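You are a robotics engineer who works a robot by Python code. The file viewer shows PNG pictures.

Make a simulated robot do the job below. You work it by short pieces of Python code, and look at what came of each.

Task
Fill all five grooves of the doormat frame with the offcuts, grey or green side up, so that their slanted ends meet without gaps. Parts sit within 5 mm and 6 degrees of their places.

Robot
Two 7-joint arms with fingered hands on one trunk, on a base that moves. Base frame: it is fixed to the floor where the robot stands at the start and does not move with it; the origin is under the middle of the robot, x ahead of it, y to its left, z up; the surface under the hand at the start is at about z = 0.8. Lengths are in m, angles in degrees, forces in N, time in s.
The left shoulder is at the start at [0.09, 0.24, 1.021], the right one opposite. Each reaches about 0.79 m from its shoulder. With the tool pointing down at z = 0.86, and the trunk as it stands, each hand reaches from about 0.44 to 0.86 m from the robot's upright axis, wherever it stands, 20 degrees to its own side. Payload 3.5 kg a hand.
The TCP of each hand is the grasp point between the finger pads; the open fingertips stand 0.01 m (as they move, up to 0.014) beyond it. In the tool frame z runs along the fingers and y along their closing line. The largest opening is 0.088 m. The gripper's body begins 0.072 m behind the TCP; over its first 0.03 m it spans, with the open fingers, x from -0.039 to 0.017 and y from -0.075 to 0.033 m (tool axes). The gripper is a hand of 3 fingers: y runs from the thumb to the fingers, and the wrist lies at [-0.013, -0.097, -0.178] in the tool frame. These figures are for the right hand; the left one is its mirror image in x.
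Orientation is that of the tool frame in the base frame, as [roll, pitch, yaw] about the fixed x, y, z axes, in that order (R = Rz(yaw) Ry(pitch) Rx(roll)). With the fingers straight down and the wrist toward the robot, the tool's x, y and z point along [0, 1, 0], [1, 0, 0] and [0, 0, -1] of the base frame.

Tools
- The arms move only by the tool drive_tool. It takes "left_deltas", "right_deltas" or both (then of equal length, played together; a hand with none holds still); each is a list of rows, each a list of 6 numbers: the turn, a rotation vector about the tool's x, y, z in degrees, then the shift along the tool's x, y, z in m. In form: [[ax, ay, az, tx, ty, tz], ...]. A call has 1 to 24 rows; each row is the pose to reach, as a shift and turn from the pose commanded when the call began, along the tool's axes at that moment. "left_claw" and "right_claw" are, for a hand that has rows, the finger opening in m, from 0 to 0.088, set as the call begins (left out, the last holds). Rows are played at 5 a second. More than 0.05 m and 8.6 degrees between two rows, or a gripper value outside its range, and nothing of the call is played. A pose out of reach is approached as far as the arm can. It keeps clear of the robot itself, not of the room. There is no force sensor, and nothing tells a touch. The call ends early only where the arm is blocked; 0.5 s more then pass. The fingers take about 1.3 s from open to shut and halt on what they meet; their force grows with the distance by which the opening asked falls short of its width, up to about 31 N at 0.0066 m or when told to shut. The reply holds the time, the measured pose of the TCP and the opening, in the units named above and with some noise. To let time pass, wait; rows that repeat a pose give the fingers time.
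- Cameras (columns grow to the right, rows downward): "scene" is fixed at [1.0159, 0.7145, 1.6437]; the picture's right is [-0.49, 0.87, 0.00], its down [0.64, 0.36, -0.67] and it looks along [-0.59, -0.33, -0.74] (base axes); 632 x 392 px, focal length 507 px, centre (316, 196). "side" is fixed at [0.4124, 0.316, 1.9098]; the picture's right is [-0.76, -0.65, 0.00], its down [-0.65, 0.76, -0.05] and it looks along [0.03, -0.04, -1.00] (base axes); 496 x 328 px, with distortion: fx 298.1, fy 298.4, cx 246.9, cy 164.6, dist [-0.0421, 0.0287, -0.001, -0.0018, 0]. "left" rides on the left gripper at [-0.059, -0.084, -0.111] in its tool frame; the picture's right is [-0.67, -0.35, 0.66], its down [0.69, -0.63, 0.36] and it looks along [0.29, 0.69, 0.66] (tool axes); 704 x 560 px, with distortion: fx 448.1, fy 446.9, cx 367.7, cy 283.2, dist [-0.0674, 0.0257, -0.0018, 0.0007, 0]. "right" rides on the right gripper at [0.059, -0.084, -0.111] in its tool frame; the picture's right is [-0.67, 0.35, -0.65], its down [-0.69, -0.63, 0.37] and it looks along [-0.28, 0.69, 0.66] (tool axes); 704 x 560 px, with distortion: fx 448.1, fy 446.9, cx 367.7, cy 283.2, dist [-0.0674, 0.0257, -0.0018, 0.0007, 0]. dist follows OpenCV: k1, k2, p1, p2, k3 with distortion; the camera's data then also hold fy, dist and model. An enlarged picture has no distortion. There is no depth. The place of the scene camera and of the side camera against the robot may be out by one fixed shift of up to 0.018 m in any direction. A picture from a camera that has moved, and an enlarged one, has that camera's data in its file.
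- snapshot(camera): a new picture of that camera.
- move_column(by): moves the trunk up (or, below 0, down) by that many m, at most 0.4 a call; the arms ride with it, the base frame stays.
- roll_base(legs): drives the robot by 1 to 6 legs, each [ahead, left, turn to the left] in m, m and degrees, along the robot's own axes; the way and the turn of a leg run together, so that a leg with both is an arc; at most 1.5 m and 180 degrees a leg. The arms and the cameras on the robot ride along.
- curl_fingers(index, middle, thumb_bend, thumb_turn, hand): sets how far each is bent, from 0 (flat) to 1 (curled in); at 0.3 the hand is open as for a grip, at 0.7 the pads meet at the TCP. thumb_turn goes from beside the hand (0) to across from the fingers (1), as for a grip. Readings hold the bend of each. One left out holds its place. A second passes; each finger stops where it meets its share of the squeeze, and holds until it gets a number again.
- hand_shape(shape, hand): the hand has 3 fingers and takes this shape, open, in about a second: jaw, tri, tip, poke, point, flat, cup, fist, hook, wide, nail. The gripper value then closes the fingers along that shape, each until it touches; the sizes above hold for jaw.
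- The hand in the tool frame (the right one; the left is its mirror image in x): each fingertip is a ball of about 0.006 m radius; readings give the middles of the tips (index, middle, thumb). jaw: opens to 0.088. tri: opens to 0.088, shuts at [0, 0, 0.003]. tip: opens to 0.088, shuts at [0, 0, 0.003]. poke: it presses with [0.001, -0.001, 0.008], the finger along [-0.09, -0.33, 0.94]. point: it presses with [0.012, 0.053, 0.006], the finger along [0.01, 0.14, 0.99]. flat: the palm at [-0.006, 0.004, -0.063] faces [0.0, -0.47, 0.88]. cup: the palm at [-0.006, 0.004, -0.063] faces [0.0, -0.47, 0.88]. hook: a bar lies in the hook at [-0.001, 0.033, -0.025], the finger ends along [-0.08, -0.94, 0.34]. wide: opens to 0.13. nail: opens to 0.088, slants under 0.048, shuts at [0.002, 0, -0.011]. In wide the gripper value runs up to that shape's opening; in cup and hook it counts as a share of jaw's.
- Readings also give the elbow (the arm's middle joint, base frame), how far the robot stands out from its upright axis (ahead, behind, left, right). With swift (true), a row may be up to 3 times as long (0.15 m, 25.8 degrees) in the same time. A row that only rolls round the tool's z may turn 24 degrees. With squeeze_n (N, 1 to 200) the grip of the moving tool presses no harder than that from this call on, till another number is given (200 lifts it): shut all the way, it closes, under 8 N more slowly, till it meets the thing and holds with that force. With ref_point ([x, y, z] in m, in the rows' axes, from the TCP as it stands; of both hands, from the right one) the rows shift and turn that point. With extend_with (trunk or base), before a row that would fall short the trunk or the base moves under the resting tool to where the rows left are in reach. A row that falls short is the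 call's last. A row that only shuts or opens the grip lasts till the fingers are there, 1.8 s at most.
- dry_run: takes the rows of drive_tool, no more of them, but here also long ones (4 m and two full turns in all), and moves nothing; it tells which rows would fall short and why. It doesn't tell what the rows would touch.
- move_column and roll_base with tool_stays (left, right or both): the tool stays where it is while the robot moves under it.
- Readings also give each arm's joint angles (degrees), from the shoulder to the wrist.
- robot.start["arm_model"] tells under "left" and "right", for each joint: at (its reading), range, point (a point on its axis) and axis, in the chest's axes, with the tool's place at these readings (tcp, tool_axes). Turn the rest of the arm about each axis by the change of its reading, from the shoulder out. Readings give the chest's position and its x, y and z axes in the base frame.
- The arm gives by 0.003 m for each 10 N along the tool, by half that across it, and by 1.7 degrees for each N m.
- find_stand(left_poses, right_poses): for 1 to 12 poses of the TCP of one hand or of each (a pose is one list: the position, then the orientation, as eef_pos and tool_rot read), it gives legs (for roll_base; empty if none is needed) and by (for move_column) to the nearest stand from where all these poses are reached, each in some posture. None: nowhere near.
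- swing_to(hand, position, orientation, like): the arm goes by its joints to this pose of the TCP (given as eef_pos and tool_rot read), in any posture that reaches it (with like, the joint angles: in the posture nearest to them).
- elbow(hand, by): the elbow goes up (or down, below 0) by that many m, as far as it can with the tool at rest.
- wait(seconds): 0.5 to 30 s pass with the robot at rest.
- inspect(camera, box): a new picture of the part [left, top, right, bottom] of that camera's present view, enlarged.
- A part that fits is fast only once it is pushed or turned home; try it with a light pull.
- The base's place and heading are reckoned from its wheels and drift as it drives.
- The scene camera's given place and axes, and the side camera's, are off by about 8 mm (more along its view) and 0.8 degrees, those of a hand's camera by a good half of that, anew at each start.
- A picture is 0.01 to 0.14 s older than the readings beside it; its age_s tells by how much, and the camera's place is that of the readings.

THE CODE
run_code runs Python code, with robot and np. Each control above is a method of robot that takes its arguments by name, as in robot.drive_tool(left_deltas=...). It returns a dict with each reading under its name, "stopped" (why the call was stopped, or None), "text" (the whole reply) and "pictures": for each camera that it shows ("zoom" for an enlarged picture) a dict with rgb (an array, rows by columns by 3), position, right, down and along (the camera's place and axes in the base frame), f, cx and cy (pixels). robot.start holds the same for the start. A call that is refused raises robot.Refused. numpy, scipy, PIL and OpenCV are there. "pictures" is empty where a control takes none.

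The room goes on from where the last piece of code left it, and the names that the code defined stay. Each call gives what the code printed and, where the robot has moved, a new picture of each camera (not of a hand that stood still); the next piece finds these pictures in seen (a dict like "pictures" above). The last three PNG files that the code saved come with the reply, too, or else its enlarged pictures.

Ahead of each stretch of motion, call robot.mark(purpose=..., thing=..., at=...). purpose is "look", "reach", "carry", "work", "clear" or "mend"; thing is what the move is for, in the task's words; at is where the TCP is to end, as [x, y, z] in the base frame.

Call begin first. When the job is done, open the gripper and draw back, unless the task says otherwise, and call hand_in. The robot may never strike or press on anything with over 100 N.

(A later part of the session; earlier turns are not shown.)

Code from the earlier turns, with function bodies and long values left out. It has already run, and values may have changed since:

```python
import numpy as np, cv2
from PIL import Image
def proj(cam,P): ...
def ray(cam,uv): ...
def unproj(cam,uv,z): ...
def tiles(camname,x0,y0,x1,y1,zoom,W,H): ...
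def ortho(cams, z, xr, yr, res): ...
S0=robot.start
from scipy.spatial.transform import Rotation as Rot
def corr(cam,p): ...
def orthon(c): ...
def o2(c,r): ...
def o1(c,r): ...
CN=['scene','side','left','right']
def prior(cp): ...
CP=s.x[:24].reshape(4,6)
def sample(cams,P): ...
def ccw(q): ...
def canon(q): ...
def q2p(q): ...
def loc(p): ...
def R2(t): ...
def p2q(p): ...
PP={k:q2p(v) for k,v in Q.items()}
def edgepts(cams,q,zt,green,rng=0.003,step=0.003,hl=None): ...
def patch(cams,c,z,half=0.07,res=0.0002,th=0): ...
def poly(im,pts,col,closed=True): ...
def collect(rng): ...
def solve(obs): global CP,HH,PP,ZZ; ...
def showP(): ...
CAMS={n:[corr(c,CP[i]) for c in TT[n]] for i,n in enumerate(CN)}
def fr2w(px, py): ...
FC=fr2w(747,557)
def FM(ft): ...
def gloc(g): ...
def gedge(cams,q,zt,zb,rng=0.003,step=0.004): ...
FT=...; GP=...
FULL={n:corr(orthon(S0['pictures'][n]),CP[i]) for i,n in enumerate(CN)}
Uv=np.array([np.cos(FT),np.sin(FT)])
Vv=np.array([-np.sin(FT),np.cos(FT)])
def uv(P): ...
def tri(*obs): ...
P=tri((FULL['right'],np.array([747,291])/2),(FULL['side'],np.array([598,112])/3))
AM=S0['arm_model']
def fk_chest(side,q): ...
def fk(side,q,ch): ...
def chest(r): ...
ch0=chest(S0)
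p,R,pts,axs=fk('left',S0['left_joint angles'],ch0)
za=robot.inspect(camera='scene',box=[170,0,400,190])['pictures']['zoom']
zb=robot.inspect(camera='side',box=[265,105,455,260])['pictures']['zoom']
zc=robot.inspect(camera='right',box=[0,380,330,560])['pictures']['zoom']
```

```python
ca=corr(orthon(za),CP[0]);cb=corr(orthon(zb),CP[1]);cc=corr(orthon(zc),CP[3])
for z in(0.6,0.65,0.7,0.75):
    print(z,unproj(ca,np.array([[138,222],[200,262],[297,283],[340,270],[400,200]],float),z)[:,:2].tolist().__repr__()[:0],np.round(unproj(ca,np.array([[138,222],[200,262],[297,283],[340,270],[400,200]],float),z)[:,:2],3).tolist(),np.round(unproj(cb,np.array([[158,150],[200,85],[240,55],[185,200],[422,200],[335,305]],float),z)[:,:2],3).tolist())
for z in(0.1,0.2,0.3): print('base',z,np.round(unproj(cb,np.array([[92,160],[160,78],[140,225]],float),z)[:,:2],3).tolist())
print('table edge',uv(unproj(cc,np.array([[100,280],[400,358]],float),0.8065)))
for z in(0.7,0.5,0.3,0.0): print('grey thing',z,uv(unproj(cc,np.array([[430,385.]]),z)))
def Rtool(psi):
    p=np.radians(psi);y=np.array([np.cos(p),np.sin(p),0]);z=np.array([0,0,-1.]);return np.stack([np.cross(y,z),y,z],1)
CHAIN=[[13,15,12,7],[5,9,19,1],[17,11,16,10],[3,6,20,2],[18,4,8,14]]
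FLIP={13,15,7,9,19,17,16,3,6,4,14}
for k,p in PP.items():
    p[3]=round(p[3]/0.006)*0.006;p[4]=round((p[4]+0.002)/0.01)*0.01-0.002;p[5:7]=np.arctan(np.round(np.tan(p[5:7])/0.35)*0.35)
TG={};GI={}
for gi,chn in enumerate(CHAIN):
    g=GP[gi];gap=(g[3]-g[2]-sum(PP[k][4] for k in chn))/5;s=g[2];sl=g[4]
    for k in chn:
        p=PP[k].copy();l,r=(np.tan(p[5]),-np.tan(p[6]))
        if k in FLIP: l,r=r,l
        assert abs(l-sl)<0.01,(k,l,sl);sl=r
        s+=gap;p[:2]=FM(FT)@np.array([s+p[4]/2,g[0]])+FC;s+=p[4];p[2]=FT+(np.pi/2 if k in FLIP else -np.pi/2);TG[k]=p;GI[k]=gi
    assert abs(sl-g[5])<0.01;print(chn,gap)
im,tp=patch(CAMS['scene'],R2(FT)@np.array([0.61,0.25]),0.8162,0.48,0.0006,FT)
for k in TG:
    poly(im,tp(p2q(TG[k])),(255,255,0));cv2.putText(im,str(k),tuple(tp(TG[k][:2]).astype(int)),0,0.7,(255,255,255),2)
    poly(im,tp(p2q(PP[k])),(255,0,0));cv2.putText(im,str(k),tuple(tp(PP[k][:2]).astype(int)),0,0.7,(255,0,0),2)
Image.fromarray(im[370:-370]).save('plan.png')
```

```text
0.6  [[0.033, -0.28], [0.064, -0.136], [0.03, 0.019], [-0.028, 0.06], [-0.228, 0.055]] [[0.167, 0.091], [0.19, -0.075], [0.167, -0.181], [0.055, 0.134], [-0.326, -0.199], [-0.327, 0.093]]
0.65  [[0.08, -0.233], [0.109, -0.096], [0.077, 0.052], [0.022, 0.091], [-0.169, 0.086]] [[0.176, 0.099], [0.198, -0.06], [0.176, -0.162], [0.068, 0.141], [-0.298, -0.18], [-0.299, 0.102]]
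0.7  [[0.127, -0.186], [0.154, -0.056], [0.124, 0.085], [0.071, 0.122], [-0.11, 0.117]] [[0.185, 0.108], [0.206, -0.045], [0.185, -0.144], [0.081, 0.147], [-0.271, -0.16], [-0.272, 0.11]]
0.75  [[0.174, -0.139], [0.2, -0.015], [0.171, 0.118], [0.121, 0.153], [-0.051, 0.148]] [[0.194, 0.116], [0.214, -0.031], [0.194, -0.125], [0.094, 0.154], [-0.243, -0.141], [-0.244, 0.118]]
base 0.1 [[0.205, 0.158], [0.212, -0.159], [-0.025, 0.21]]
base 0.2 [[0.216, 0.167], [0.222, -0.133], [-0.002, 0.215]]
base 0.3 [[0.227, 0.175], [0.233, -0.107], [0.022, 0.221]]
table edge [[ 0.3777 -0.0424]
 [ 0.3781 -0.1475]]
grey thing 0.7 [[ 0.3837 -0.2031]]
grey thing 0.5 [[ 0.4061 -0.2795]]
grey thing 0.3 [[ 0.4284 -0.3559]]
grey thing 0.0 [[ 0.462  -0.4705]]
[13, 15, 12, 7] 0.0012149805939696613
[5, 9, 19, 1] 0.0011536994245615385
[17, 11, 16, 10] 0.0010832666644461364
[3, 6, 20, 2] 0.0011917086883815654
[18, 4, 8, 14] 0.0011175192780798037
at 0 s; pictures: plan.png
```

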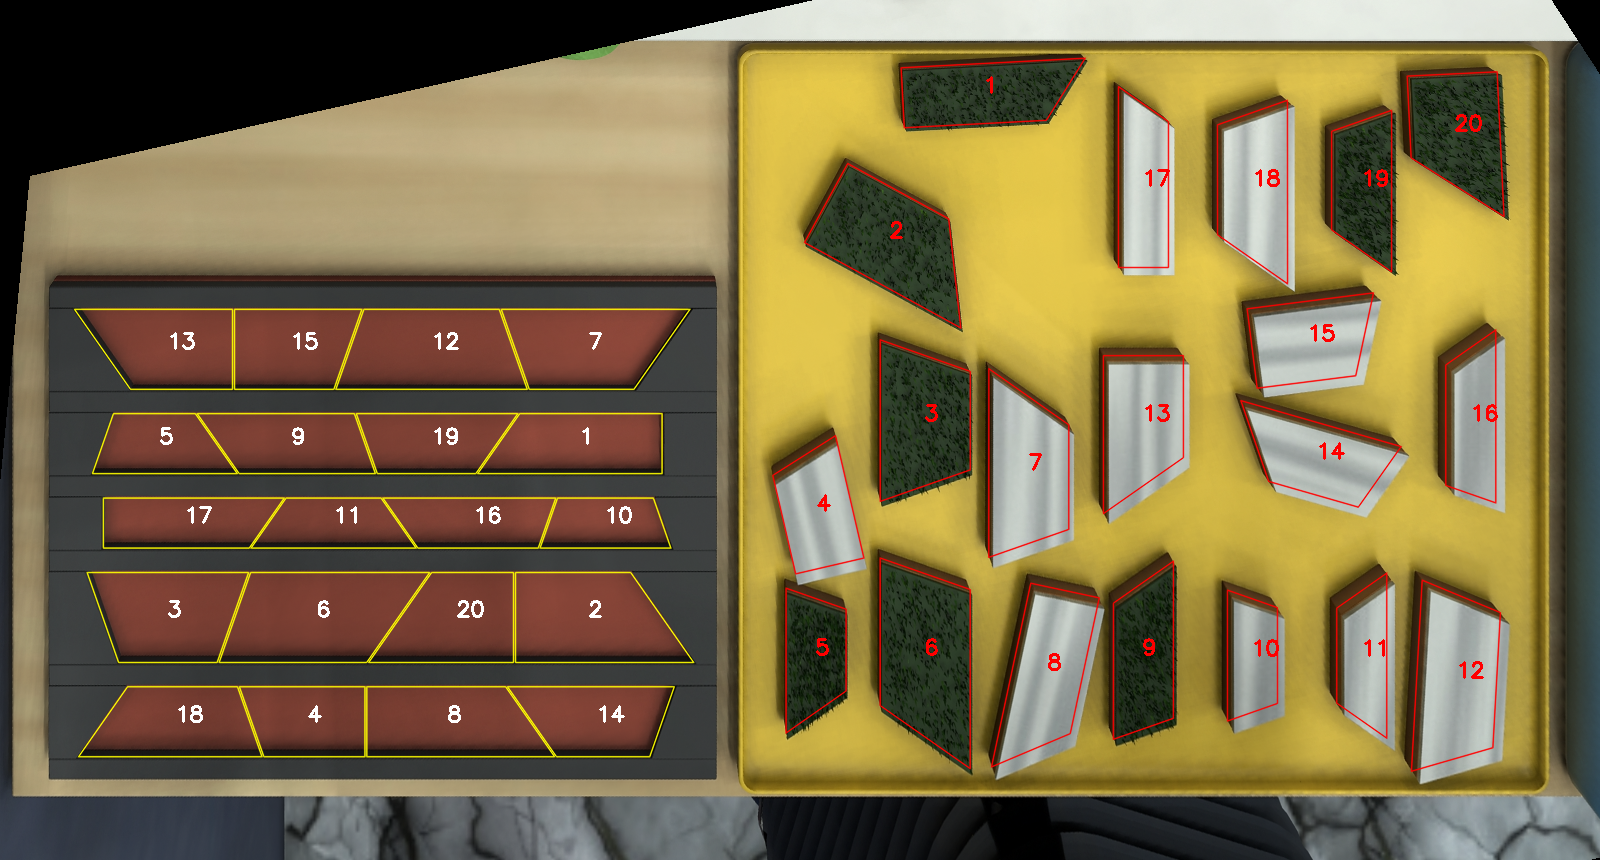

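```python
z1=robot.inspect(camera='scene',box=[300,95,405,160])['pictures']['zoom']
z2=robot.inspect(camera='scene',box=[115,20,220,85])['pictures']['zoom']
z3=robot.inspect(camera='left',box=[350,80,480,200])['pictures']['zoom']
z4=robot.inspect(camera='left',box=[390,450,530,560])['pictures']['zoom']
z5=robot.inspect(camera='left',box=[240,210,370,320])['pictures']['zoom']
z6=robot.inspect(camera='right',box=[230,440,370,560])['pictures']['zoom']
Image.fromarray(np.hstack([cv2.resize(z['rgb'],None,fx=1.3,fy=1.3,interpolation=cv2.INTER_CUBIC) for z in(z1,z2)])).save('a.png')
Image.fromarray(np.vstack([np.hstack([z3['rgb'],z4['rgb']]),np.hstack([z5['rgb'],z6['rgb']])])).save('b.png')
ims=[patch(CAMS[n],PP[1][:2],0.8165,0.07,0.00025,FT)[0] for n in('scene','side','left')]
Image.fromarray(np.hstack(ims)).save('c.png')
```

```text
at 0 s; pictures: a.png, b.png, c.png
```

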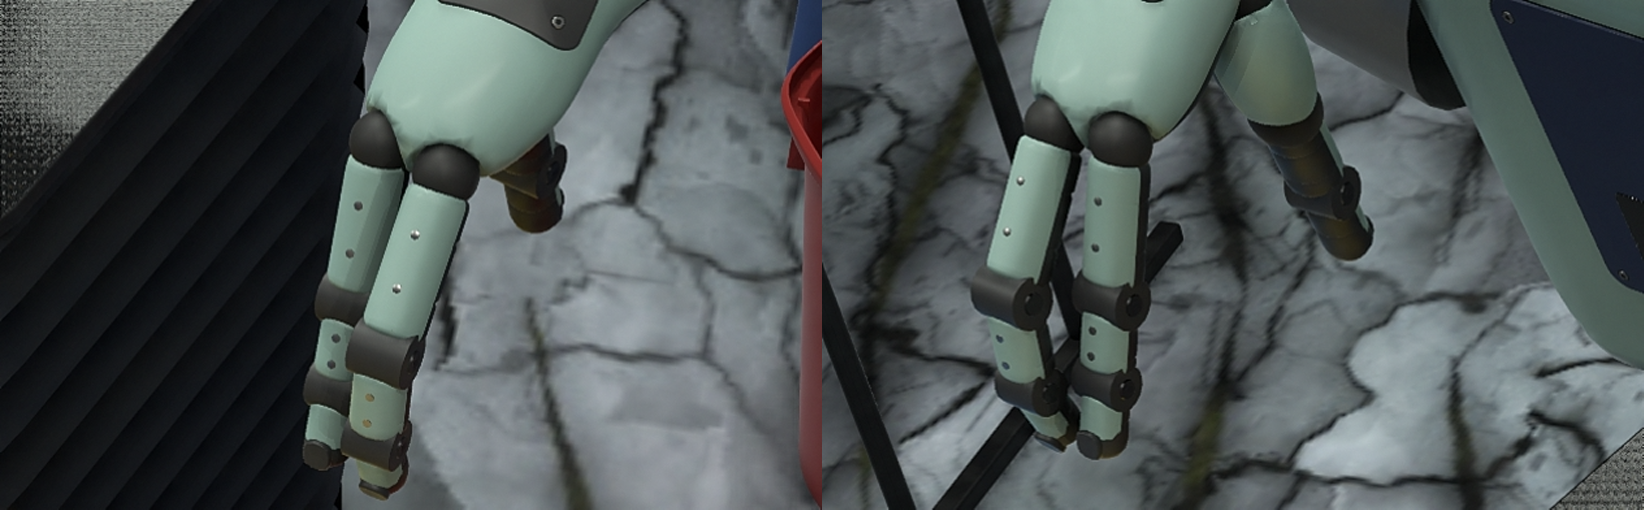

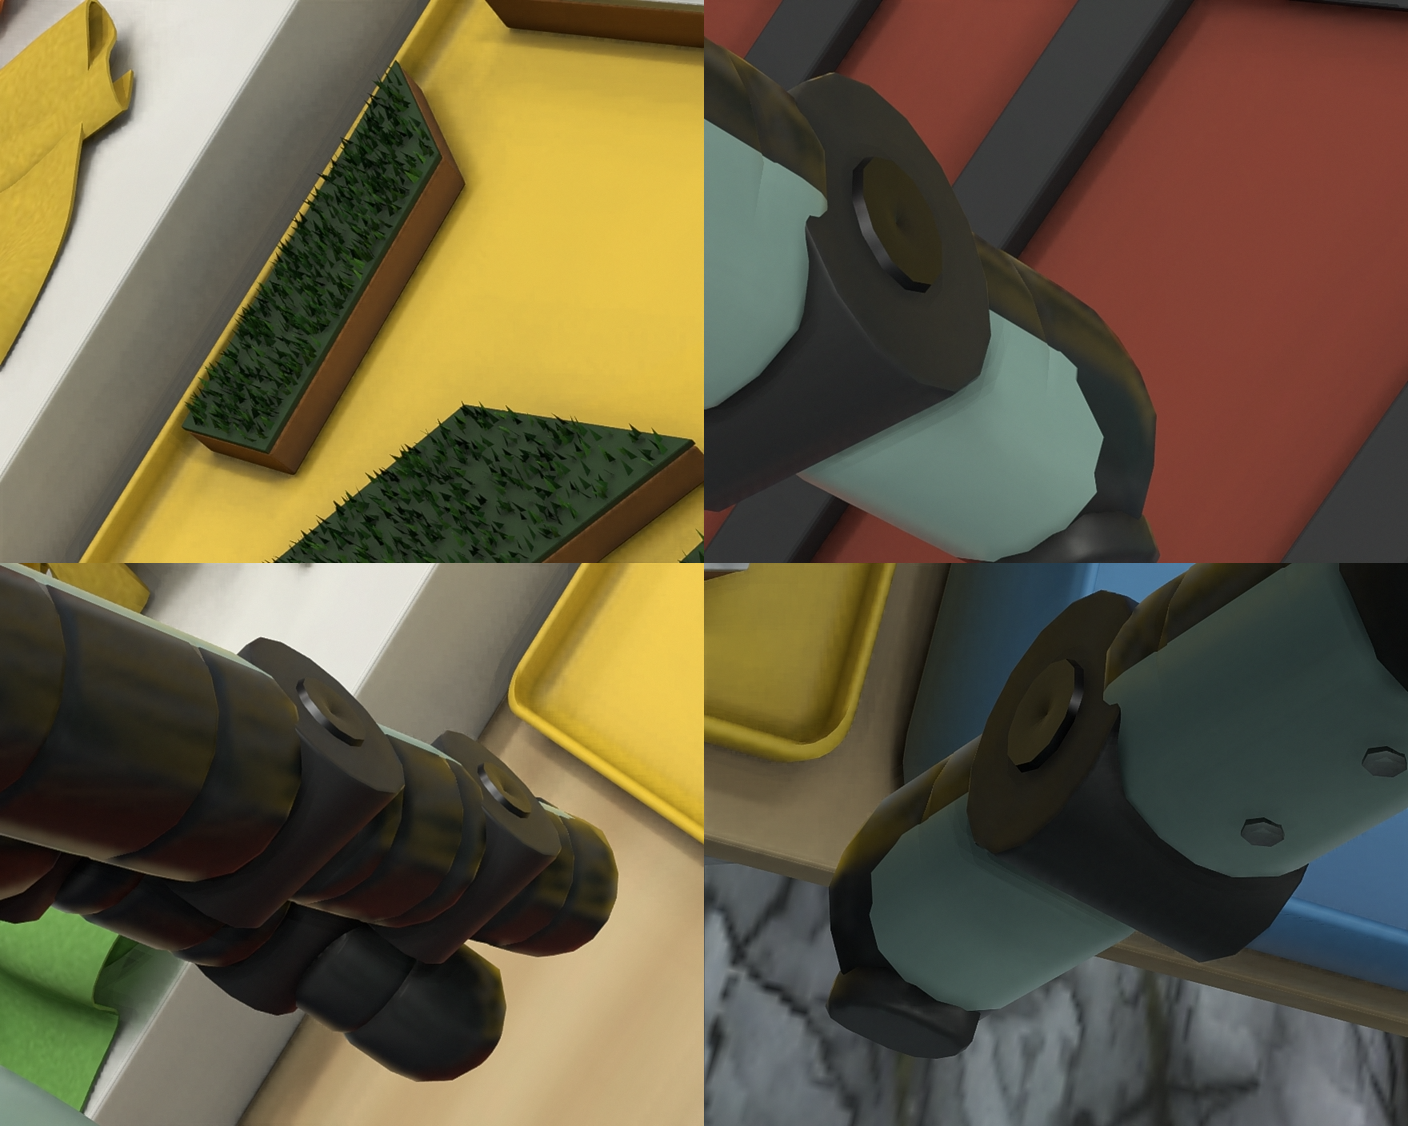

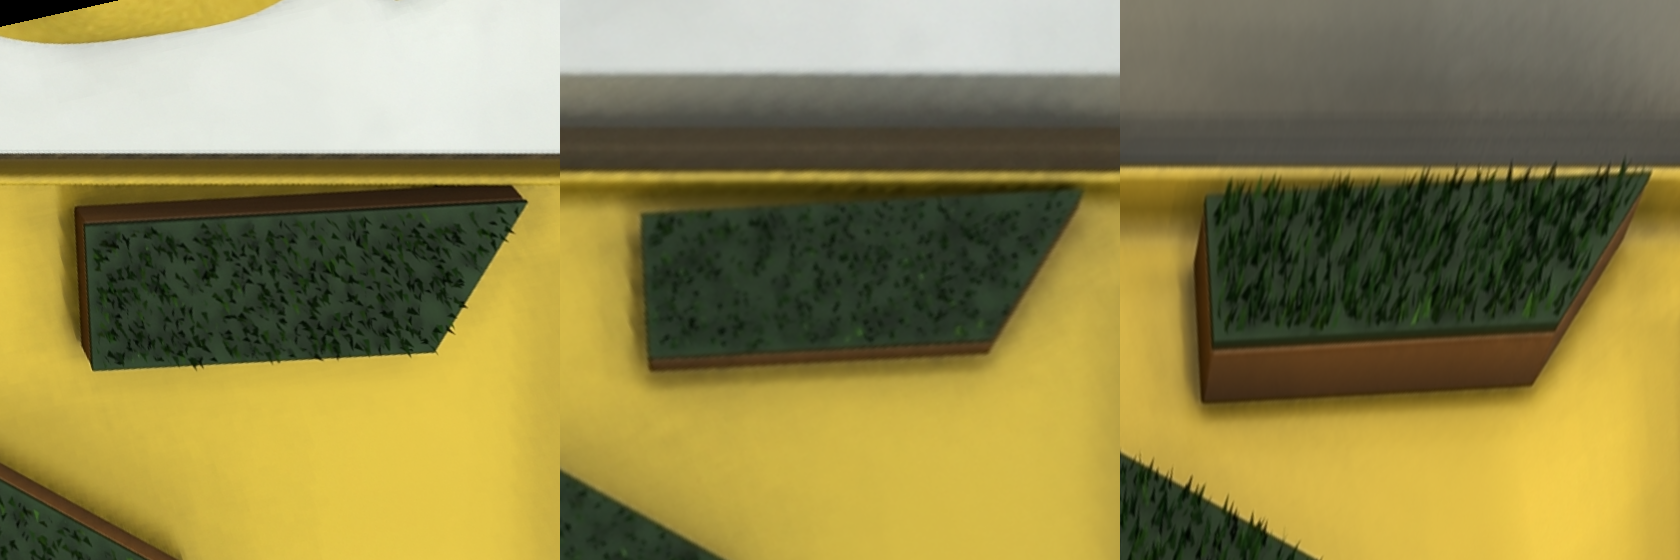

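```python
RNG=np.array(AM['left']['range'])
_ax=np.array([np.array(a)/np.linalg.norm(a) for a in AM['left']['axis']]);_pt=np.array(AM['left']['point']);_at=np.array(AM['left']['at'])
_K=np.array([[[0,-a[2],a[1]],[a[2],0,-a[0]],[-a[1],a[0],0]] for a in _ax]);_K2=_K@_K
_tcp=np.array(AM['left']['tcp']);_ta=np.array(AM['left']['tool_axes']).T
def fkb(q,ch):
    # batch: q (N,7), ch (pos (N,3), R (N,3,3))
    N=len(q);R=np.broadcast_to(ch[1],(N,3,3)).copy();t=np.broadcast_to(ch[0],(N,3)).copy();pts=[];axs=[]
    for i in range(7):
        pts.append(R@_pt[i]+t);axs.append(R@_ax[i]);th=np.radians(q[:,i]-_at[i])[:,None,None]
        Ri=np.eye(3)+np.sin(th)*_K[i]+(1-np.cos(th))*_K2[i]
        t=np.einsum('nij,nj->ni',R,_pt[i]-Ri@_pt[i])+t;R=R@Ri
    return R@_tcp+t,R@_ta,np.stack(pts,1),np.stack(axs,1)
def ikb(q,ch,P,Rt,it=12,null=0.0):
    q=q.copy();mid=RNG.mean(1);half=(RNG[:,1]-RNG[:,0])/2
    for n in range(it):
        p,R,pts,axs=fkb(q,ch)
        e=np.c_[P-p,0.2*Rot.from_matrix(Rt@R.transpose(0,2,1)).as_rotvec()]
        J=np.concatenate([np.cross(axs,p[:,None]-pts),0.2*axs],2).transpose(0,2,1)
        Jp=J.transpose(0,2,1)@np.linalg.inv(J@J.transpose(0,2,1)+2e-5*np.eye(6))
        dq=np.einsum('nij,nj->ni',Jp,e)
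        if null and n<it-3:
            x=(q-mid)/half;g=-null*(x**7*3+0.05*x);dq+=g-np.einsum('nij,nj->ni',Jp@J,g)
        dq=np.degrees(dq);dq*=np.minimum(1,10/np.abs(dq).max(1))[:,None]
        q=np.clip(q+dq,RNG[:,0],RNG[:,1])
    p,R,pts,axs=fkb(q,ch)
    e=np.linalg.norm(np.c_[P-p,0.2*Rot.from_matrix(Rt@R.transpose(0,2,1)).as_rotvec()],axis=1)
    return q,e,pts
def chest_at(Uc,Vc,hd):
    R=Rot.from_euler('z',hd,degrees=True).as_matrix();return np.r_[Uc*Uv+Vc*Vv,0]+R@ch0[0],R@ch0[1]
def wrap(a): return (a+180)%360-180
OPT=[]
for k in range(1,21):
    d=wrap(np.degrees(TG[k][2]-PP[k][2]));pl=np.degrees(FT)
    OPT.append((k,pl-d,pl))
    if abs(d)>60: OPT.append((k,pl-180-wrap(d) if d<0 else pl+180-d,pl-180 if d<0 else pl+180))
    if k==1: OPT+= [(1,pl-d+(360 if d>0 else -360),pl),(1,20,pl-180),(1,20,pl+180)]
def study(ch,verbose=False):
    N=len(OPT);q=np.tile(S0['left_joint angles'],(N,1)).astype(float)
    hub=ch[0]+np.array([0.38,0.33,0]);hub[2]=0.87
    p0,R0,_,_=fkb(q,ch)
    for t in np.linspace(0,1,5)[1:]: q,e,_=ikb(q,ch,p0+(hub-p0)*t,np.tile(Rtool(10*t),(N,1,1)),6,0.3)
    A=np.array([np.r_[PP[k][:2],0.823] for k,_,_ in OPT]);B=np.array([np.r_[TG[k][:2],0.825] for k,_,_ in OPT])
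    a=np.array([o[1] for o in OPT]);b=np.array([o[2] for o in OPT]);E=[];Qs=[];PT=[]
    for (P0,P1,s0,s1) in((hub,A,10,a),(A,B,a,b)):
        for t in np.linspace(0,1,9)[1:]:
            q,e,pts=ikb(q,ch,P0+(P1-P0)*t,np.array([Rtool(x) for x in s0+(s1-s0)*t]),8,0.3)
        E.append(e);Qs.append(q);PT.append(pts)
    E=np.array(E)
    if verbose:
        for i,o in enumerate(OPT): print(o[0],round(o[1]),round(o[2]),np.round(E[:,i]*1000),np.round(Qs[0][i]),np.round(Qs[1][i]),'elb z',np.round([PT[0][i,3,2],PT[1][i,3,2]],2))
    return sorted(k for k in range(1,21) if not any(o[0]==k and E[:,i].max()<0.001 for i,o in enumerate(OPT)))
for Uc,Vc,hd in[(0,0,0),(0.06,0,0),(0.12,0,0),(0.12,-0.05,0),(0.12,-0.1,0),(0.12,0,17),(0.12,-0.05,17),(0.10,-0.05,-15)]:
    print(Uc,Vc,hd,study(chest_at(Uc,Vc,hd)))
study(chest_at(0.12,-0.03,0),True)
```

```text
0 0 0 [1, 3, 7, 11, 12, 13, 14, 15, 16, 17, 18, 19, 20]
0.06 0 0 [1, 7, 11, 12, 13, 14, 15, 16, 17, 18, 19, 20]
0.12 0 0 [1, 2, 6, 7, 8, 9, 11, 12, 13, 14, 15, 16, 17, 18, 19, 20]
0.12 -0.05 0 [1, 7, 8, 9, 10, 12, 13, 14, 15, 16, 17, 18, 19, 20]
0.12 -0.1 0 [1, 3, 7, 9, 10, 11, 12, 13, 15, 16, 17, 18, 19, 20]
0.12 0 17 [1, 2, 7, 9, 10, 11, 12, 13, 14, 15, 16, 17, 18, 19, 20]
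0.12 -0.05 17 [1, 3, 7, 10, 11, 12, 13, 14, 15, 16, 17, 18, 19, 20]
0.1 -0.05 -15 [1, 3, 7, 8, 9, 10, 11, 12, 13, 17, 20]
1 -160 17 [340.  34.] [ -66.  147.   81.   27.  164. -164.  -78.] [ 57. 143. -79. 125. 114. -22.  18.] elb z [1.11 1.21]
1 20 197 [  0. 179.] [-48. 142.  44.  94.  87. -45.  90.] [ -36.  147.  -12.   78.  164. -107.  172.] elb z [1.15 1.17]
1 200 17 [567. 434.] [ -66.  147.   10.    8.  164. -164.  172.] [ -66.  147.   83.    2.  155. -145.  -65.] elb z [1.09 1.11]
1 20 -163 [ 0. 21.] [-48. 142.  44.  94.  87. -45.  90.] [ -32.  116.   23.   87.  164. -124. -124.] elb z [1.15 1.12]
1 20 197 [  0. 179.] [-48. 142.  44.  94.  87. -45.  90.] [ -36.  147.  -12.   78.  164. -107.  172.] elb z [1.15 1.17]
2 -12 17 [0. 0.] [-16. 119.  13. 112.  97. -29.  34.] [-33.  35.  68. 141. 101. -97.  38.] elb z [1.14 0.88]
3 107 17 [51.  0.] [-23. 147.  22. 122. 132. -83. 172.] [  38.  130. -115.   80.   34.   60.   52.] elb z [1.21 1.17]
3 -73 -163 [0. 0.] [  7.  80.  16. 117. 135. -88. -23.] [ -36.   93.   32.   55.  148. -145. -151.] elb z [0.96 1.05]
4 -60 17 [0. 0.] [-20.  68.  43. 126. 133. -90. -18.] [ -32.   33.   83.  108.  116. -105.    5.] elb z [0.94 0.88]
4 120 197 [67.  3.] [-11. 147.   2. 133. 132. -73. 172.] [ 10. 136. -71.  96. 164. -81. 172.] elb z [1.23 1.2 ]
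5 -73 17 [0. 0.] [-34.  61.  53. 137. 142. -96. -28.] [-11.  63.  68.  65. 104. -98.  -7.] elb z [0.95 0.92]
5 107 197 [ 87. 177.] [  2. 147.  -3. 144. 118. -76. 172.] [ -66.  130.   35.   14.  164. -127.  171.] elb z [1.25 1.1 ]
6 -73 17 [5. 0.] [-29.  70.  45. 144. 132. -82. -20.] [ -28.   41.   77.  106.  110. -101.   10.] elb z [0.97 0.88]
6 107 197 [104.  46.] [ -8. 147.  18. 144. 127. -73. 172.] [ -4. 132. -51.  84. 164. -92. 172.] elb z [1.24 1.18]
7 107 17 [76.  0.] [-23. 147.  29. 125. 138. -79. 172.] [-18.  64.  47. 117.  90. -86.  46.] elb z [1.21 0.92]
7 -73 -163 [ 0. 23.] [ 14.  92.   1. 128. 129. -66. -20.] [  95.   98.  -99.   78.  164. -136. -117.] elb z [1.02 1.09]
8 -85 17 [27.  0.] [-20.  95.  29. 144. 126. -58. -25.] [ -34.   25.   80.  128.  114. -103.   17.] elb z [1.05 0.87]
8 95 197 [116.  23.] [-12. 147.  36. 144. 130. -73. 172.] [  2. 146. -61. 113. 164. -72. 172.] elb z [1.24 1.24]
9 -73 17 [44.  0.] [-28. 119.  35. 144. 102. -29.   2.] [-18.  56.  66.  90. 103. -95.   9.] elb z [1.14 0.9 ]
9 107 197 [149. 142.] [ -9. 147.  39. 142. 145. -64. 172.] [ -66.  132.   15.   34.  164. -128.  172.] elb z [1.24 1.09]
10 -73 17 [4. 0.] [-40. 138.  51. 144.  80. -23.  33.] [-29.  47.  60. 136.  94. -93.  45.] elb z [1.16 0.9 ]
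10 107 197 [173. 135.] [-11. 147.  43. 134. 150. -65. 172.] [-21. 147. -24.  99. 164. -90. 172.] elb z [1.24 1.2 ]
11 107 17 [207.   0.] [-13. 147.  47. 127. 152. -66. 172.] [  50.  141. -102.  103.   23.   29.   75.] elb z [1.24 1.2 ]
11 -73 -163 [25.  0.] [-48. 147.  65. 137.  75. -27.  48.] [ -42.  100.   35.   71.  160. -141. -134.] elb z [1.15 1.08]
12 -76 17 [98.  0.] [-49. 147.  69. 132.  75. -28.  52.] [-18.  62.  53. 100.  96. -85.  25.] elb z [1.15 0.92]
12 104 197 [247. 228.] [-13. 147.  50. 124. 152. -67. 172.] [ -66.  146.   12.   29.  164. -138.  172.] elb z [1.24 1.09]
13 107 17 [99.  0.] [-30. 147.  37. 113. 144. -83. 172.] [ -2.  70.  59.  55. 101. -93.  -9.] elb z [1.2  0.93]
13 -73 -163 [  0. 222.] [-49. 129.  53. 117. 145. -36. -41.] [ -66.  129.   69.   11.  164. -138. -169.] elb z [1.14 1.11]
14 1 17 [59. 19.] [-51. 147.  68. 131.  79. -77. 133.] [ -37.   21.   75.  144.  108. -100.   30.] elb z [1.15 0.87]
15 24 17 [99.  0.] [-52. 147.  67. 116.  91. -84. 144.] [-13.  65.  57.  80. 101. -87.   8.] elb z [1.15 0.92]
16 -73 17 [111.   0.] [-57. 147.  69. 103. 127. -30. -10.] [-28.  45.  66. 121. 100. -94.  28.] elb z [1.13 0.89]
16 107 197 [247. 118.] [-34. 147.  48.  99. 152. -84. 172.] [-23. 142. -29.  87. 164. -96. 172.] elb z [1.19 1.19]
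17 107 17 [167.   0.] [-49. 147.  45.  80. 145. -99. 172.] [-20.  56.  73.  78. 108. -99.  -3.] elb z [1.15 0.91]
17 -73 -163 [29. 73.] [-66. 145.  71.  76. 164. -59. -55.] [ -66.  120.   29.   36.  164. -120. -172.] elb z [1.1 1.1]
18 107 17 [219.   0.] [-49. 147.  47.  78. 149. -99. 172.] [ -30.   42.   85.   86.  117. -107.   -7.] elb z [1.15 0.89]
18 -73 -163 [60.  0.] [-66. 147.  74.  73. 161. -55. -49.] [ -54.   81.   52.   71.  146. -147. -146.] elb z [1.1  1.06]
19 -73 17 [130.   0.] [-66. 147.  76.  71. 157. -53. -42.] [-25.  54.  61. 110.  99. -89.  25.] elb z [1.1  0.91]
19 107 197 [274. 167.] [-49. 147.  48.  76. 152. -99. 172.] [ -45.  139.   -8.   61.  164. -117.  172.] elb z [1.15 1.14]
20 110 17 [350.   0.] [ -51.  147.   50.   67.  155. -102.  172.] [-34.  36.  72. 125. 106. -95.  22.] elb z [1.14 0.89]
20 -70 -163 [224.   0.] [-66. 147.  78.  63. 155. -53. -38.] [ -59.   89.   58.  100.  161. -142. -114.] elb z [1.1  1.08]
at 0 s; pictures: none, as the robot has not moved
```

```python
def pose_of(r,side='left'):
    return np.array(r[side+'_eef_pos']),Rot.from_euler('xyz',r[side+'_tool_rot'],degrees=True).as_matrix()
def rows_from(p0,R0,poses):
    return [list(map(float,np.r_[np.degrees(Rot.from_matrix(R0.T@R).as_rotvec()),R0.T@(np.asarray(p)-p0)])) for p,R in poses]
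def to_cur(P,psi,Uc,Vc,hd):
    R=Rot.from_euler('z',hd,degrees=True).as_matrix();return R.T@(np.asarray(P)-np.r_[Uc*Uv+Vc*Vv,0]),Rtool(psi-hd)
def path_opt(o,st):
    k,a,b=o;A=np.r_[PP[k][:2],0.823];B=np.r_[TG[k][:2],0.825];up=np.array([0,0,0.05])
    L=[(A+up,a),(A,a),(A+up,a),((A+B)/2+up,(a+b)/2),(B+up,b),(B,b)]
    return [to_cur(P,s,*st) for P,s in L]
p0,R0=pose_of(S0)
r=robot.dry_run(left_deltas=rows_from(p0,R0,path_opt(OPT[5],(0.12,-0.05,17))));print(r)
r=robot.dry_run(left_deltas=rows_from(p0,R0,path_opt(OPT[6],(0.12,-0.05,17))));print(r)
r=robot.dry_run(left_deltas=rows_from(p0,R0,path_opt(OPT[-1],(0.12,-0.05,17))));print(r)
```

```text
{'stopped': None, 'text': 'every row is in reach\nleft fingertips at the last pose, as now bent (base frame): [[0.426, 0.421, 0.826], [0.427, 0.435, 0.825], [0.327, 0.426, 0.827]]', 'every row is in reach': '', 'left fingertips at the last pose, as now bent (base frame)': [[0.426, 0.421, 0.826], [0.427, 0.435, 0.825], [0.327, 0.426, 0.827]], 'pictures': {}}
{'stopped': None, 'text': 'left hand would fall short: row 1, 2, 3, 4 (row 1: joint 3, 7 at its end (1 is at the shoulder); short by 0.025 m and 8.0 degrees; another posture of the arm reaches the last pose; with extend_with the robot looks for a place from which the rows are in reach)\nleft fingertips at the last pose, as now bent (base frame): [[0.426, 0.674, 0.826], [0.427, 0.688, 0.825], [0.327, 0.679, 0.827]]', 'left hand would fall short': 'row 1, 2, 3, 4 (row 1: joint 3, 7 at its end (1 is at the shoulder); short by 0.025 m and 8.0 degrees; another posture of the arm reaches the last pose; with extend_with the robot looks for a place from which the rows are in reach)', 'left fingertips at the last pose, as now bent (base frame)': [[0.426, 0.674, 0.826], [0.427, 0.688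, 0.825], [0.327, 0.679, 0.827]], 'pictures': {}}
{'stopped': None, 'text': 'left hand would fall short: row 1, 2, 3, 4, 5, 6 (row 1: the arm is stretched; short by 0.009 m and 1.0 degrees; another posture of the arm reaches the last pose; with extend_with the robot looks for a place from which the rows are in reach)\nleft fingertips at the last pose, as now bent (base frame): [[0.328, 0.511, 0.826], [0.327, 0.497, 0.825], [0.427, 0.505, 0.827]]', 'left hand would fall short': 'row 1, 2, 3, 4, 5, 6 (row 1: the arm is stretched; short by 0.009 m and 1.0 degrees; another posture of the arm reaches the last pose; with extend_with the robot looks for a place from which the rows are in reach)', 'left fingertips at the last pose, as now bent (base frame)': [[0.328, 0.511, 0.826], [0.327, 0.497, 0.825], [0.427, 0.505, 0.827]], 'pictures': {}}
at 0 s; pictures: scene, side
```

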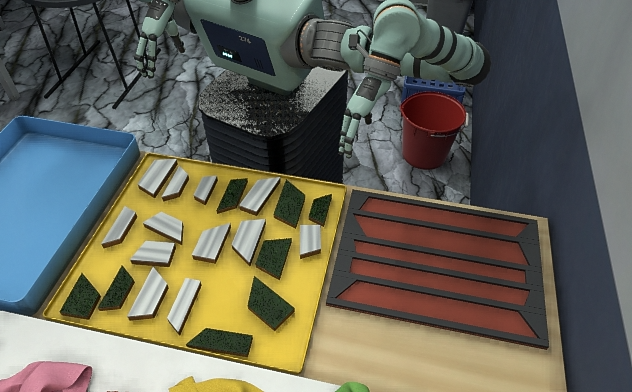

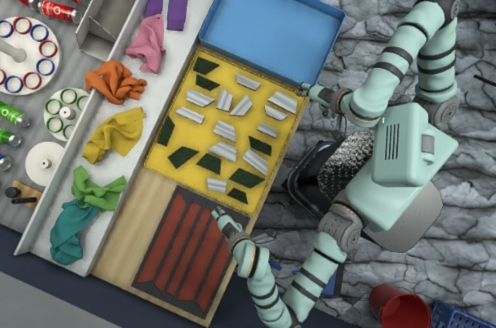

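```python
import time
rs=np.random.RandomState(0)
def selfok(pts,p,ch):
    # rough: elbow, forearm, wrist and hand against chest box and head
    L=np.stack([pts[:,3],(pts[:,3]+pts[:,5])/2,pts[:,5],(pts[:,5]+p)/2,(pts[:,3]+pts[:,1])/2],1)
    l=(L-ch[0])@ch[1]
    def box(c,h): return np.linalg.norm(np.maximum(abs(l-c)-h,0),axis=-1)
    d=np.minimum(box(np.array([0.03,0,-0.05]),np.array([0.09,0.15,0.17])),box(np.array([0.05,0,0.27]),np.array([0.09,0.11,0.1])))
    return (d.min(1)>0.06)&(pts[:,3,2]>0.90)
def study2(ch,opts,ns=48,verbose=False):
    N=len(opts);q=rs.uniform(RNG[:,0]+10,RNG[:,1]-10,(N*ns,7))
    A=np.repeat([np.r_[PP[k][:2],0.823] for k,_,_ in opts],ns,0);B=np.repeat([np.r_[TG[k][:2],0.825] for k,_,_ in opts],ns,0)
    a=np.repeat([o[1] for o in opts],ns);b=np.repeat([o[2] for o in opts],ns)
    def Rs(ps): return (Rot.from_euler('z',ps[:,None],degrees=True)*Rot.from_matrix(Rtool(0))).as_matrix()
    q,e,pts=ikb(q,ch,A,Rs(a),45,0.15);ok=(e<0.001)&selfok(pts,A,ch);okA=ok.copy();qa=q.copy();pa=pts.copy()
    mg=np.minimum(q-RNG[:,0],RNG[:,1]-q).min(1)
    idx=np.where(ok)[0]
    for t in np.linspace(0,1,11)[1:]:
        if len(idx)==0: break
        P=A[idx]+(B[idx]-A[idx])*t
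        q[idx],e,pp=ikb(q[idx],ch,P,Rs(a[idx]+(b[idx]-a[idx])*t),8,0.15);pts[idx]=pp
        g=(e<0.001)&selfok(pp,P,ch);ok[idx]=g;mg[idx]=np.minimum(mg[idx],np.minimum(q[idx]-RNG[:,0],RNG[:,1]-q[idx]).min(1));idx=idx[g]
    res={}
    for i,o in enumerate(opts):
        ii=[j for j in range(i*ns,(i+1)*ns) if ok[j]];fam={}
        for j in ii:
            key=(int(qa[j,0]>45),int(qa[j,5]>0),int(qa[j,4]>0))
            if key not in fam or mg[j]>mg[fam[key]]: fam[key]=j
        res[o]=max([mg[j] for j in ii],default=-1)
        if verbose:
            print(o[0],round(o[1]),round(o[2]),'pick ok' if okA[i*ns:(i+1)*ns].any() else 'no pick')
            for key,j in fam.items(): print('     ',round(mg[j]),np.round(qa[j]),np.round(q[j]),np.round([pa[j,3,2],pts[j,3,2]],2))
    return res
OPT2=[o for o in OPT if not(o[2]>190 and o[0]!=1)]
t=time.time();r=study2(chest_at(0.12,-0.05,17),OPT2,verbose=True);print(time.time()-t)
```

```text
1 -160 17 no pick
1 20 197 pick ok
      30 [ 115.   57. -107.   85. -123.   55. -125.] [ 111.   79. -111.   78. -106.  131.  -34.] [1.1 1.1]
1 200 17 no pick
1 20 -163 pick ok
1 20 197 pick ok
      30 [ 113.   57. -104.   85. -125.   57. -126.] [ 111.   79. -111.   78. -106.  131.  -34.] [1.1 1.1]
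2 -12 17 pick ok
      5 [ 112.   80. -107.  104. -102.   36. -166.] [  62.  136.  -78.  139. -124.   20. -132.] [1.11 1.18]
      5 [ 69.  74. -47. 103.  92. -67.  36.] [ 51. 138. -70. 139.  58. -15.  67.] [0.99 1.2 ]
      2 [-53. 145.  53.  93. 116. -26.  17.] [-28.  69.  46. 136.  90. -77.  47.] [1.14 0.96]
3 107 17 pick ok
3 -73 -163 pick ok
      28 [ 110.   85. -105.  107.  -56.   56.   95.] [  96.   92. -113.   50. -120.  131.  -77.] [1.11 1.08]
4 -60 17 pick ok
      7 [ 82. 104. -77. 120. -65.  54. 106.] [ 60. 140. -96. 110.  -7.  26.  94.] [1.09 1.19]
      2 [ 59. 102. -52. 119. 143. -57. -42.] [  98.  145. -113.  109.  137.  -37.  -29.] [1.08 1.12]
      25 [ 27.  80.  -4. 117. -97.  84. 112.] [ -28.   56.   61.  109. -120.   87.  137.] [0.96 0.92]
      0 [ -17.  147.   -1.  114. -149.  -43. -105.] [  20.  141.  -76.  110. -117.  -37. -111.] [1.22 1.23]
      25 [ 30.  90. -14. 117. 135. -72. -28.] [-25.  54.  61. 109. 110. -91.   9.] [1.01 0.91]
5 -73 17 pick ok
      16 [-13. 100.  22. 128. 145. -67. -47.] [ 19.  75.  27.  61. 106. -87.  -7.] [1.06 0.94]
      18 [-43. 106.  47. 126. -64.  60.  92.] [  8.  94.   2.  60. -79.  62. 128.] [1.1  1.03]
      12 [ 52. 116. -51. 132. -55.  54.  87.] [ 43. 107. -58.  62. -43.  49. 118.] [1.13 1.08]
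      0 [  -3.  147.  -16.  129. -153.  -45. -118.] [ -49.  133.  -10.   55. -125.  -53.  -69.] [1.24 1.12]
6 -73 17 pick ok
      11 [-35. 118.  39. 132. 145. -45. -51.] [-20.  64.  52. 104. 106. -84.  12.] [1.13 0.93]
      12 [-37. 117.  42. 132. -59.  45. 106.] [ -21.   64.   52.  104. -121.   82.  144.] [1.13 0.93]
      5 [ 69. 105. -62. 139. -71.  51. 113.] [ 50. 133. -81. 106. -10.  23. 107.] [1.09 1.18]
      6 [ 59. 105. -51. 138. 136. -53. -39.] [  98.  135. -110.  105.  132.  -35.  -19.] [1.09 1.12]
7 107 17 pick ok
      14 [ 130.   46. -115.  113. -114.  110.  -42.] [  96.  106.  -95.  111. -115.   42. -152.] [1.16 1.1 ]
7 -73 -163 pick ok
      28 [  58.   65.  -31.  116. -106.   88.  118.] [ 110.   66. -116.   57. -105.  136.  -46.] [0.94 1.09]
8 -85 17 pick ok
      0 [ 57.  80. -38. 139. -95.  73. 124.] [ 55. 146. -90. 129.  -1.  10. 100.] [0.99 1.21]
      4 [-48. 133.  57. 132. 146. -40. -52.] [-30.  52.  59. 127. 104. -87.  23.] [1.14 0.91]
      2 [ 46.  68. -23. 138. 127. -90.  -6.] [-29.  51.  59. 128. 104. -88.  23.] [0.92 0.91]
9 -73 17 pick ok
      3 [ 60.  64. -39. 140. 109. -80.  15.] [ -2.  81.  27.  84. 108. -71.   8.] [0.94 0.97]
      4 [-49. 143.  61. 133. 123. -26. -20.] [ -4.  83.  26.  84. 109. -67.   7.] [1.15 0.99]
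      1 [-39. 146.  50. 134. -55.  19. 137.] [ 11. 120. -34.  85. -28.  29. 128.] [1.18 1.14]
      3 [  58.   63.  -37.  140. -118.   82.  148.] [   4.   76.   29.   85. -121.   79.  146.] [0.93 0.95]
10 -73 17 pick ok
11 107 17 pick ok
11 -73 -163 pick ok
      8 [ 145.   38. -126.  130.   27.   -5.   88.] [ 105.   89. -114.   65. -117.  134.  -60.] [1.22 1.09]
12 -76 17 pick ok
      4 [ 82.  28. -59. 123.  93. -86.  37.] [ 21. 103. -17.  93. 109. -44.  20.] [0.92 1.07]
13 107 17 pick ok
13 -73 -163 pick ok
14 1 17 pick ok
15 24 17 pick ok
      19 [ 104.   37.  -80.  106.   88. -109.  136.] [ 63. 105. -68.  76. 136. -42. -12.] [1.04 1.08]
16 -73 17 pick ok
      11 [ 87.  26. -55.  91. 104. -81.   8.] [ 45. 129. -63. 118. 110. -15.  13.] [0.94 1.18]
17 107 17 pick ok
17 -73 -163 pick ok
      21 [  86.   41.  -49.   64. -106.   92.   97.] [  94.   75. -119.   23. -117.  138.  -92.] [0.97 1.04]
18 107 17 pick ok
18 -73 -163 pick ok
      31 [ 116.   38. -109.   61.  -41.   60.   94.] [  89.  107. -102.   69. -123.  128.  -69.] [1.08 1.1 ]
19 -73 17 pick ok
      33 [ 89.  18. -35.  51. 109. -97. -21.] [ -7.  82.  28. 103.  98. -68.  27.] [0.95 0.98]
      7 [ 97.  26. -62.  52. -97.  80. 107.] [   7.   66.   31.  104. -139.   91.  156.] [0.99 0.9 ]
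20 110 17 no pick
20 -70 -163 no pick
1.4618854522705078
at 0 s; pictures: none, as the robot has not moved
```

```python
COL=np.array([[0.225,0.04],[0.225,-0.04],[0.205,0.125],[0.205,-0.125],[0.165,0.16],[0.165,-0.16]])
def umax(hd): return 0.378-0.025-((COL@R2(np.radians(hd)).T)@Uv).max()
OPT2=[o for o in OPT if not(o[2]>190 and o[0]!=1)]
OPT2=[o for i,o in enumerate(OPT2) if not(o[0]==1 and o[1]>100) and o not in OPT2[:i]]
RES={}
t=time.time()
for hd in(-25,-10,5,17):
    for Vc in(-0.12,-0.06,0.0,0.06):
        st=(round(umax(hd),3),Vc,hd);r=study2(chest_at(*st),OPT2,ns=64);RES[st]=r
        print(st,' '.join('%d:%d'%(k,max(v for o,v in r.items() if o[0]==k)) for k in range(1,21)))
print(time.time()-t)
```

```text
(np.float64(0.117), -0.12, -25) 1:24 2:32 3:-1 4:13 5:-1 6:14 7:17 8:6 9:-1 10:-1 11:-1 12:-1 13:-1 14:-1 15:-1 16:1 17:-1 18:-1 19:25 20:20
(np.float64(0.117), -0.06, -25) 1:25 2:22 3:-1 4:16 5:-1 6:8 7:13 8:-1 9:-1 10:-1 11:-1 12:-1 13:-1 14:-1 15:-1 16:-1 17:-1 18:10 19:24 20:20
(np.float64(0.117), 0.0, -25) 1:24 2:10 3:19 4:17 5:9 6:-1 7:6 8:-1 9:-1 10:-1 11:-1 12:-1 13:-1 14:-1 15:-1 16:-1 17:16 18:21 19:17 20:19
(np.float64(0.117), 0.06, -25) 1:23 2:-1 3:12 4:7 5:-1 6:-1 7:4 8:-1 9:-1 10:-1 11:-1 12:-1 13:-1 14:-1 15:-1 16:-1 17:20 18:20 19:10 20:19
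(np.float64(0.114), -0.12, -10) 1:30 2:25 3:-1 4:29 5:-1 6:12 7:20 8:0 9:-1 10:-1 11:-1 12:-1 13:-1 14:-1 15:1 16:-1 17:-1 18:-1 19:32 20:18
(np.float64(0.114), -0.06, -10) 1:22 2:13 3:14 4:22 5:13 6:2 7:16 8:-1 9:-1 10:-1 11:-1 12:-1 13:2 14:-1 15:0 16:-1 17:0 18:17 19:25 20:17
(np.float64(0.114), 0.0, -10) 1:18 2:2 3:14 4:12 5:3 6:-1 7:14 8:-1 9:-1 10:-1 11:-1 12:-1 13:1 14:-1 15:-1 16:-1 17:27 18:17 19:14 20:14
(np.float64(0.114), 0.06, -10) 1:16 2:-1 3:15 4:3 5:-1 6:-1 7:11 8:-1 9:-1 10:-1 11:-1 12:-1 13:15 14:-1 15:-1 16:-1 17:23 18:14 19:-1 20:8
(np.float64(0.125), -0.12, 5) 1:19 2:19 3:5 4:29 5:-1 6:10 7:22 8:4 9:-1 10:-1 11:-1 12:-1 13:-1 14:-1 15:-1 16:2 17:-1 18:33 19:35 20:27
(np.float64(0.125), -0.06, 5) 1:21 2:7 3:27 4:22 5:11 6:3 7:19 8:-1 9:-1 10:-1 11:-1 12:-1 13:-1 14:-1 15:7 16:2 17:25 18:26 19:28 20:25
(np.float64(0.125), 0.0, 5) 1:23 2:-1 3:23 4:10 5:4 6:-1 7:17 8:-1 9:-1 10:-1 11:-1 12:-1 13:-1 14:-1 15:7 16:1 17:29 18:20 19:21 20:25
(np.float64(0.125), 0.06, 5) 1:27 2:-1 3:22 4:-1 5:0 6:-1 7:17 8:-1 9:-1 10:-1 11:-1 12:-1 13:22 14:-1 15:7 16:-1 17:31 18:16 19:14 20:14
(np.float64(0.128), -0.12, 17) 1:27 2:19 3:-1 4:34 5:13 6:15 7:25 8:9 9:7 10:4 11:5 12:1 13:-1 14:-1 15:17 16:15 17:-1 18:28 19:39 20:31
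(np.float64(0.128), -0.06, 17) 1:29 2:8 3:27 4:25 5:16 6:10 7:26 8:3 9:7 10:-1 11:10 12:2 13:-1 14:-1 15:17 16:10 17:17 18:30 19:32 20:19
(np.float64(0.128), 0.0, 17) 1:30 2:-1 3:29 4:15 5:10 6:5 7:26 8:-1 9:0 10:-1 11:12 12:3 13:-1 14:-1 15:16 16:6 17:28 18:32 19:25 20:-1
(np.float64(0.128), 0.06, 17) 1:31 2:-1 3:30 4:6 5:8 6:1 7:28 8:-1 9:0 10:-1 11:-1 12:5 13:-1 14:-1 15:16 16:2 17:31 18:32 19:13 20:-1
39.11829423904419
at 0 s; pictures: none, as the robot has not moved
```

```python
t=time.time()
for hd in(0,17,30):
    for Uc in(0.0,0.04,0.08):
      for Vc in(-0.12,-0.06,0.0):
        st=(Uc,Vc,hd);r=study2(chest_at(*st),OPT2,ns=64);RES[st]=r
        print(st,' '.join('%d:%d'%(k,max(v for o,v in r.items() if o[0]==k)) for k in range(1,21)))
print(time.time()-t)
```

```text
(0.0, -0.12, 0) 1:-1 2:35 3:-1 4:33 5:-1 6:32 7:-1 8:26 9:-1 10:19 11:-1 12:16 13:-1 14:0 15:-1 16:34 17:-1 18:10 19:23 20:-1
(0.0, -0.06, 0) 1:23 2:24 3:-1 4:33 5:-1 6:26 7:-1 8:2 9:20 10:13 11:-1 12:16 13:-1 14:-1 15:13 16:29 17:-1 18:-1 19:-1 20:-1
(0.0, 0.0, 0) 1:26 2:15 3:8 4:30 5:26 6:21 7:16 8:-1 9:16 10:11 11:16 12:16 13:-1 14:-1 15:11 16:24 17:-1 18:-1 19:-1 20:-1
(0.04, -0.12, 0) 1:25 2:30 3:-1 4:31 5:-1 6:24 7:-1 8:18 9:13 10:10 11:-1 12:7 13:-1 14:-1 15:-1 16:25 17:-1 18:0 19:48 20:28
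(0.04, -0.06, 0) 1:27 2:18 3:-1 4:31 5:20 6:18 7:19 8:-1 9:11 10:7 11:8 12:7 13:-1 14:-1 15:-1 16:21 17:0 18:31 19:44 20:-1
(0.04, 0.0, 0) 1:29 2:8 3:28 4:22 5:18 6:13 7:24 8:-1 9:11 10:3 11:-1 12:7 13:-1 14:-1 15:12 16:16 17:3 18:29 19:37 20:-1
(0.08, -0.12, 0) 1:22 2:25 3:6 4:28 5:-1 6:17 7:22 8:10 9:4 10:2 11:1 12:2 13:-1 14:-1 15:0 16:17 17:8 18:-1 19:43 20:29
(0.08, -0.06, 0) 1:22 2:13 3:20 4:29 5:18 6:9 7:23 8:-1 9:2 10:-1 11:3 12:-1 13:-1 14:-1 15:6 16:13 17:-1 18:30 19:36 20:26
(0.08, 0.0, 0) 1:24 2:2 3:31 4:17 5:10 6:0 7:23 8:-1 9:2 10:-1 11:-1 12:0 13:-1 14:-1 15:13 16:8 17:26 18:23 19:28 20:25
(0.0, -0.12, 17) 1:-1 2:38 3:-1 4:37 5:-1 6:39 7:-1 8:24 9:-1 10:27 11:-1 12:30 13:-1 14:15 15:-1 16:44 17:-1 18:-1 19:-1 20:-1
(0.0, -0.06, 17) 1:-1 2:29 3:0 4:34 5:-1 6:30 7:1 8:25 9:29 10:24 11:-1 12:31 13:-1 14:10 15:14 16:38 17:-1 18:-1 19:-1 20:-1
(0.0, 0.0, 17) 1:-1 2:21 3:-1 4:36 5:34 6:28 7:18 8:17 9:28 10:22 11:-1 12:32 13:-1 14:5 15:44 16:29 17:-1 18:-1 19:-1 20:-1
(0.04, -0.12, 17) 1:-1 2:32 3:-1 4:38 5:-1 6:30 7:-1 8:24 9:21 10:18 11:-1 12:21 13:-1 14:6 15:-1 16:34 17:-1 18:-1 19:-1 20:-1
(0.04, -0.06, 17) 1:22 2:22 3:-1 4:33 5:26 6:24 7:8 8:17 9:20 10:15 11:-1 12:21 13:-1 14:3 15:39 16:29 17:-1 18:-1 19:-1 20:-1
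(0.04, 0.0, 17) 1:26 2:14 3:24 4:29 5:25 6:20 7:23 8:11 9:19 10:13 11:23 12:23 13:-1 14:-1 15:38 16:24 17:-1 18:-1 19:-1 20:-1
(0.08, -0.12, 17) 1:26 2:26 3:-1 4:41 5:-1 6:25 7:-1 8:16 9:14 10:9 11:-1 12:11 13:-1 14:0 15:29 16:25 17:-1 18:0 19:35 20:-1
(0.08, -0.06, 17) 1:29 2:12 3:9 4:32 5:25 6:20 7:15 8:11 9:11 10:7 11:18 12:12 13:-1 14:-1 15:28 16:20 17:-1 18:29 19:17 20:-1
(0.08, 0.0, 17) 1:29 2:7 3:28 4:23 5:21 6:15 7:23 8:4 9:10 10:4 11:20 12:14 13:-1 14:-1 15:28 16:16 17:22 18:21 19:-1 20:-1
(0.0, -0.12, 30) 1:-1 2:12 3:-1 4:36 5:-1 6:36 7:4 8:26 9:-1 10:39 11:-1 12:-1 13:-1 14:25 15:-1 16:10 17:-1 18:-1 19:-1 20:-1
(0.0, -0.06, 30) 1:-1 2:29 3:7 4:40 5:-1 6:33 7:1 8:32 9:35 10:36 11:-1 12:37 13:-1 14:20 15:-1 16:-1 17:-1 18:-1 19:-1 20:-1
(0.0, 0.0, 30) 1:-1 2:29 3:4 4:41 5:21 6:39 7:10 8:24 9:42 10:34 11:-1 12:29 13:-1 14:14 15:-1 16:-1 17:-1 18:-1 19:-1 20:-1
(0.04, -0.12, 30) 1:-1 2:37 3:5 4:39 5:-1 6:34 7:1 8:26 9:21 10:29 11:-1 12:34 13:-1 14:16 15:-1 16:33 17:-1 18:-1 19:-1 20:-1
(0.04, -0.06, 30) 1:-1 2:27 3:3 4:37 5:-1 6:33 7:4 8:24 9:33 10:26 11:-1 12:35 13:-1 14:11 15:20 16:18 17:-1 18:-1 19:-1 20:-1
(0.04, 0.0, 30) 1:-1 2:20 3:-1 4:34 5:35 6:29 7:-1 8:16 9:32 10:24 11:-1 12:34 13:-1 14:6 15:24 16:-1 17:-1 18:-1 19:-1 20:-1
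(0.08, -0.12, 30) 1:-1 2:30 3:2 4:37 5:-1 6:30 7:0 8:24 9:24 10:19 11:-1 12:24 13:-1 14:8 15:-1 16:35 17:-1 18:-1 19:-1 20:-1
(0.08, -0.06, 30) 1:17 2:20 3:1 4:36 5:31 6:26 7:13 8:17 9:23 10:17 11:-1 12:25 13:-1 14:3 15:41 16:29 17:-1 18:-1 19:-1 20:-1
(0.08, 0.0, 30) 1:19 2:11 3:25 4:27 5:26 6:21 7:27 8:9 9:22 10:15 11:23 12:27 13:-1 14:-1 15:29 16:17 17:-1 18:-1 19:-1 20:-1
69.40820837020874
at 0 s; pictures: none, as the robot has not moved
```

```python
GA=[2,4,5,6,8,9,10,12,14,15,16]
def optA(k): return [o for o in OPT if o[0]==k and abs(o[2]-17)<1][0]
def path_opt(o,st,start=None):
    k,a,b=o;A=np.r_[PP[k][:2],0.822];B=np.r_[TG[k][:2],0.824];up=np.array([0,0,0.04])
    M=(A+B)/2+up;u=M[:2]@Uv;M[:2]+=Uv*max(0,0.53-u)
    L=[(np.r_[0.55*Uv+0.45*Vv,0.87],17),(np.r_[0.56*Uv+0.2*Vv,0.87],(17+a)/2),(A+up,a),(A,a),(A+up,a),(M,(a+b)/2),(B+up,b),(B,b)]
    return [to_cur(P,s,*st) for P,s in L]
for st in[(0,0,0),(0,0,17),(0,-0.03,17),(0.0,-0.02,25),(0.03,-0.02,25)]:
    print(st)
    for k in GA:
        r=robot.dry_run(left_deltas=rows_from(p0,R0,path_opt(optA(k),st)))
        if 'left hand would fall short' in r: print('   ',k,r['left hand would fall short'][:130])
```

```text
(0, 0, 0)
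(0, 0, 17)
    12 row 3, 4, 5, 6 (row 3: the arm would meet the other arm; short by 0.108 m and 14.0 degrees; another posture of the arm reaches the
    14 row 3, 6, 7, 8 (row 3: the arm would meet the other arm; short by 0.076 m and 2.0 degrees; another posture of the arm reaches the 
(0, -0.03, 17)
    12 row 3, 4, 5, 6 (row 3: the arm would meet the other arm; short by 0.074 m and 10.0 degrees; another posture of the arm reaches the
    14 row 3, 6, 7, 8 (row 3: the arm would meet the other arm; short by 0.042 m and 1.0 degrees; another posture of the arm reaches the 
(0.0, -0.02, 25)
    10 row 3 (row 3: the arm would meet the other arm; short by 0.008 m and 2.0 degrees; another posture of the arm reaches the last pose
    12 row 3, 4, 5, 6 (row 3: the arm would meet the other arm; short by 0.146 m and 18.0 degrees; another posture of the arm reaches the
    14 row 3, 6, 7, 8 (row 3: the arm would meet the other arm; short by 0.11 m and 4.0 degrees; another posture of the arm reaches the l
    16 row 3, 4, 5 (row 3: the arm would meet the robot's body; short by 0.023 m and 3.0 degrees; another posture of the arm reaches the 
(0.03, -0.02, 25)
    10 row 3, 5 (row 3: the arm would meet the other arm; short by 0.03 m and 6.0 degrees; another posture of the arm reaches the last po
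    12 row 3, 4, 5, 6 (row 3: the arm would meet the other arm; short by 0.163 m and 21.0 degrees; another posture of the arm reaches the
    14 row 3, 4, 5, 6 (row 3: the arm would meet the other arm; short by 0.138 m and 4.0 degrees; another posture of the arm reaches the 
    15 row 3, 4, 5, 6 (row 3: the arm would meet the other arm; short by 0.165 m and 2.0 degrees; another posture of the arm reaches the
at 0 s; pictures: scene, side
```

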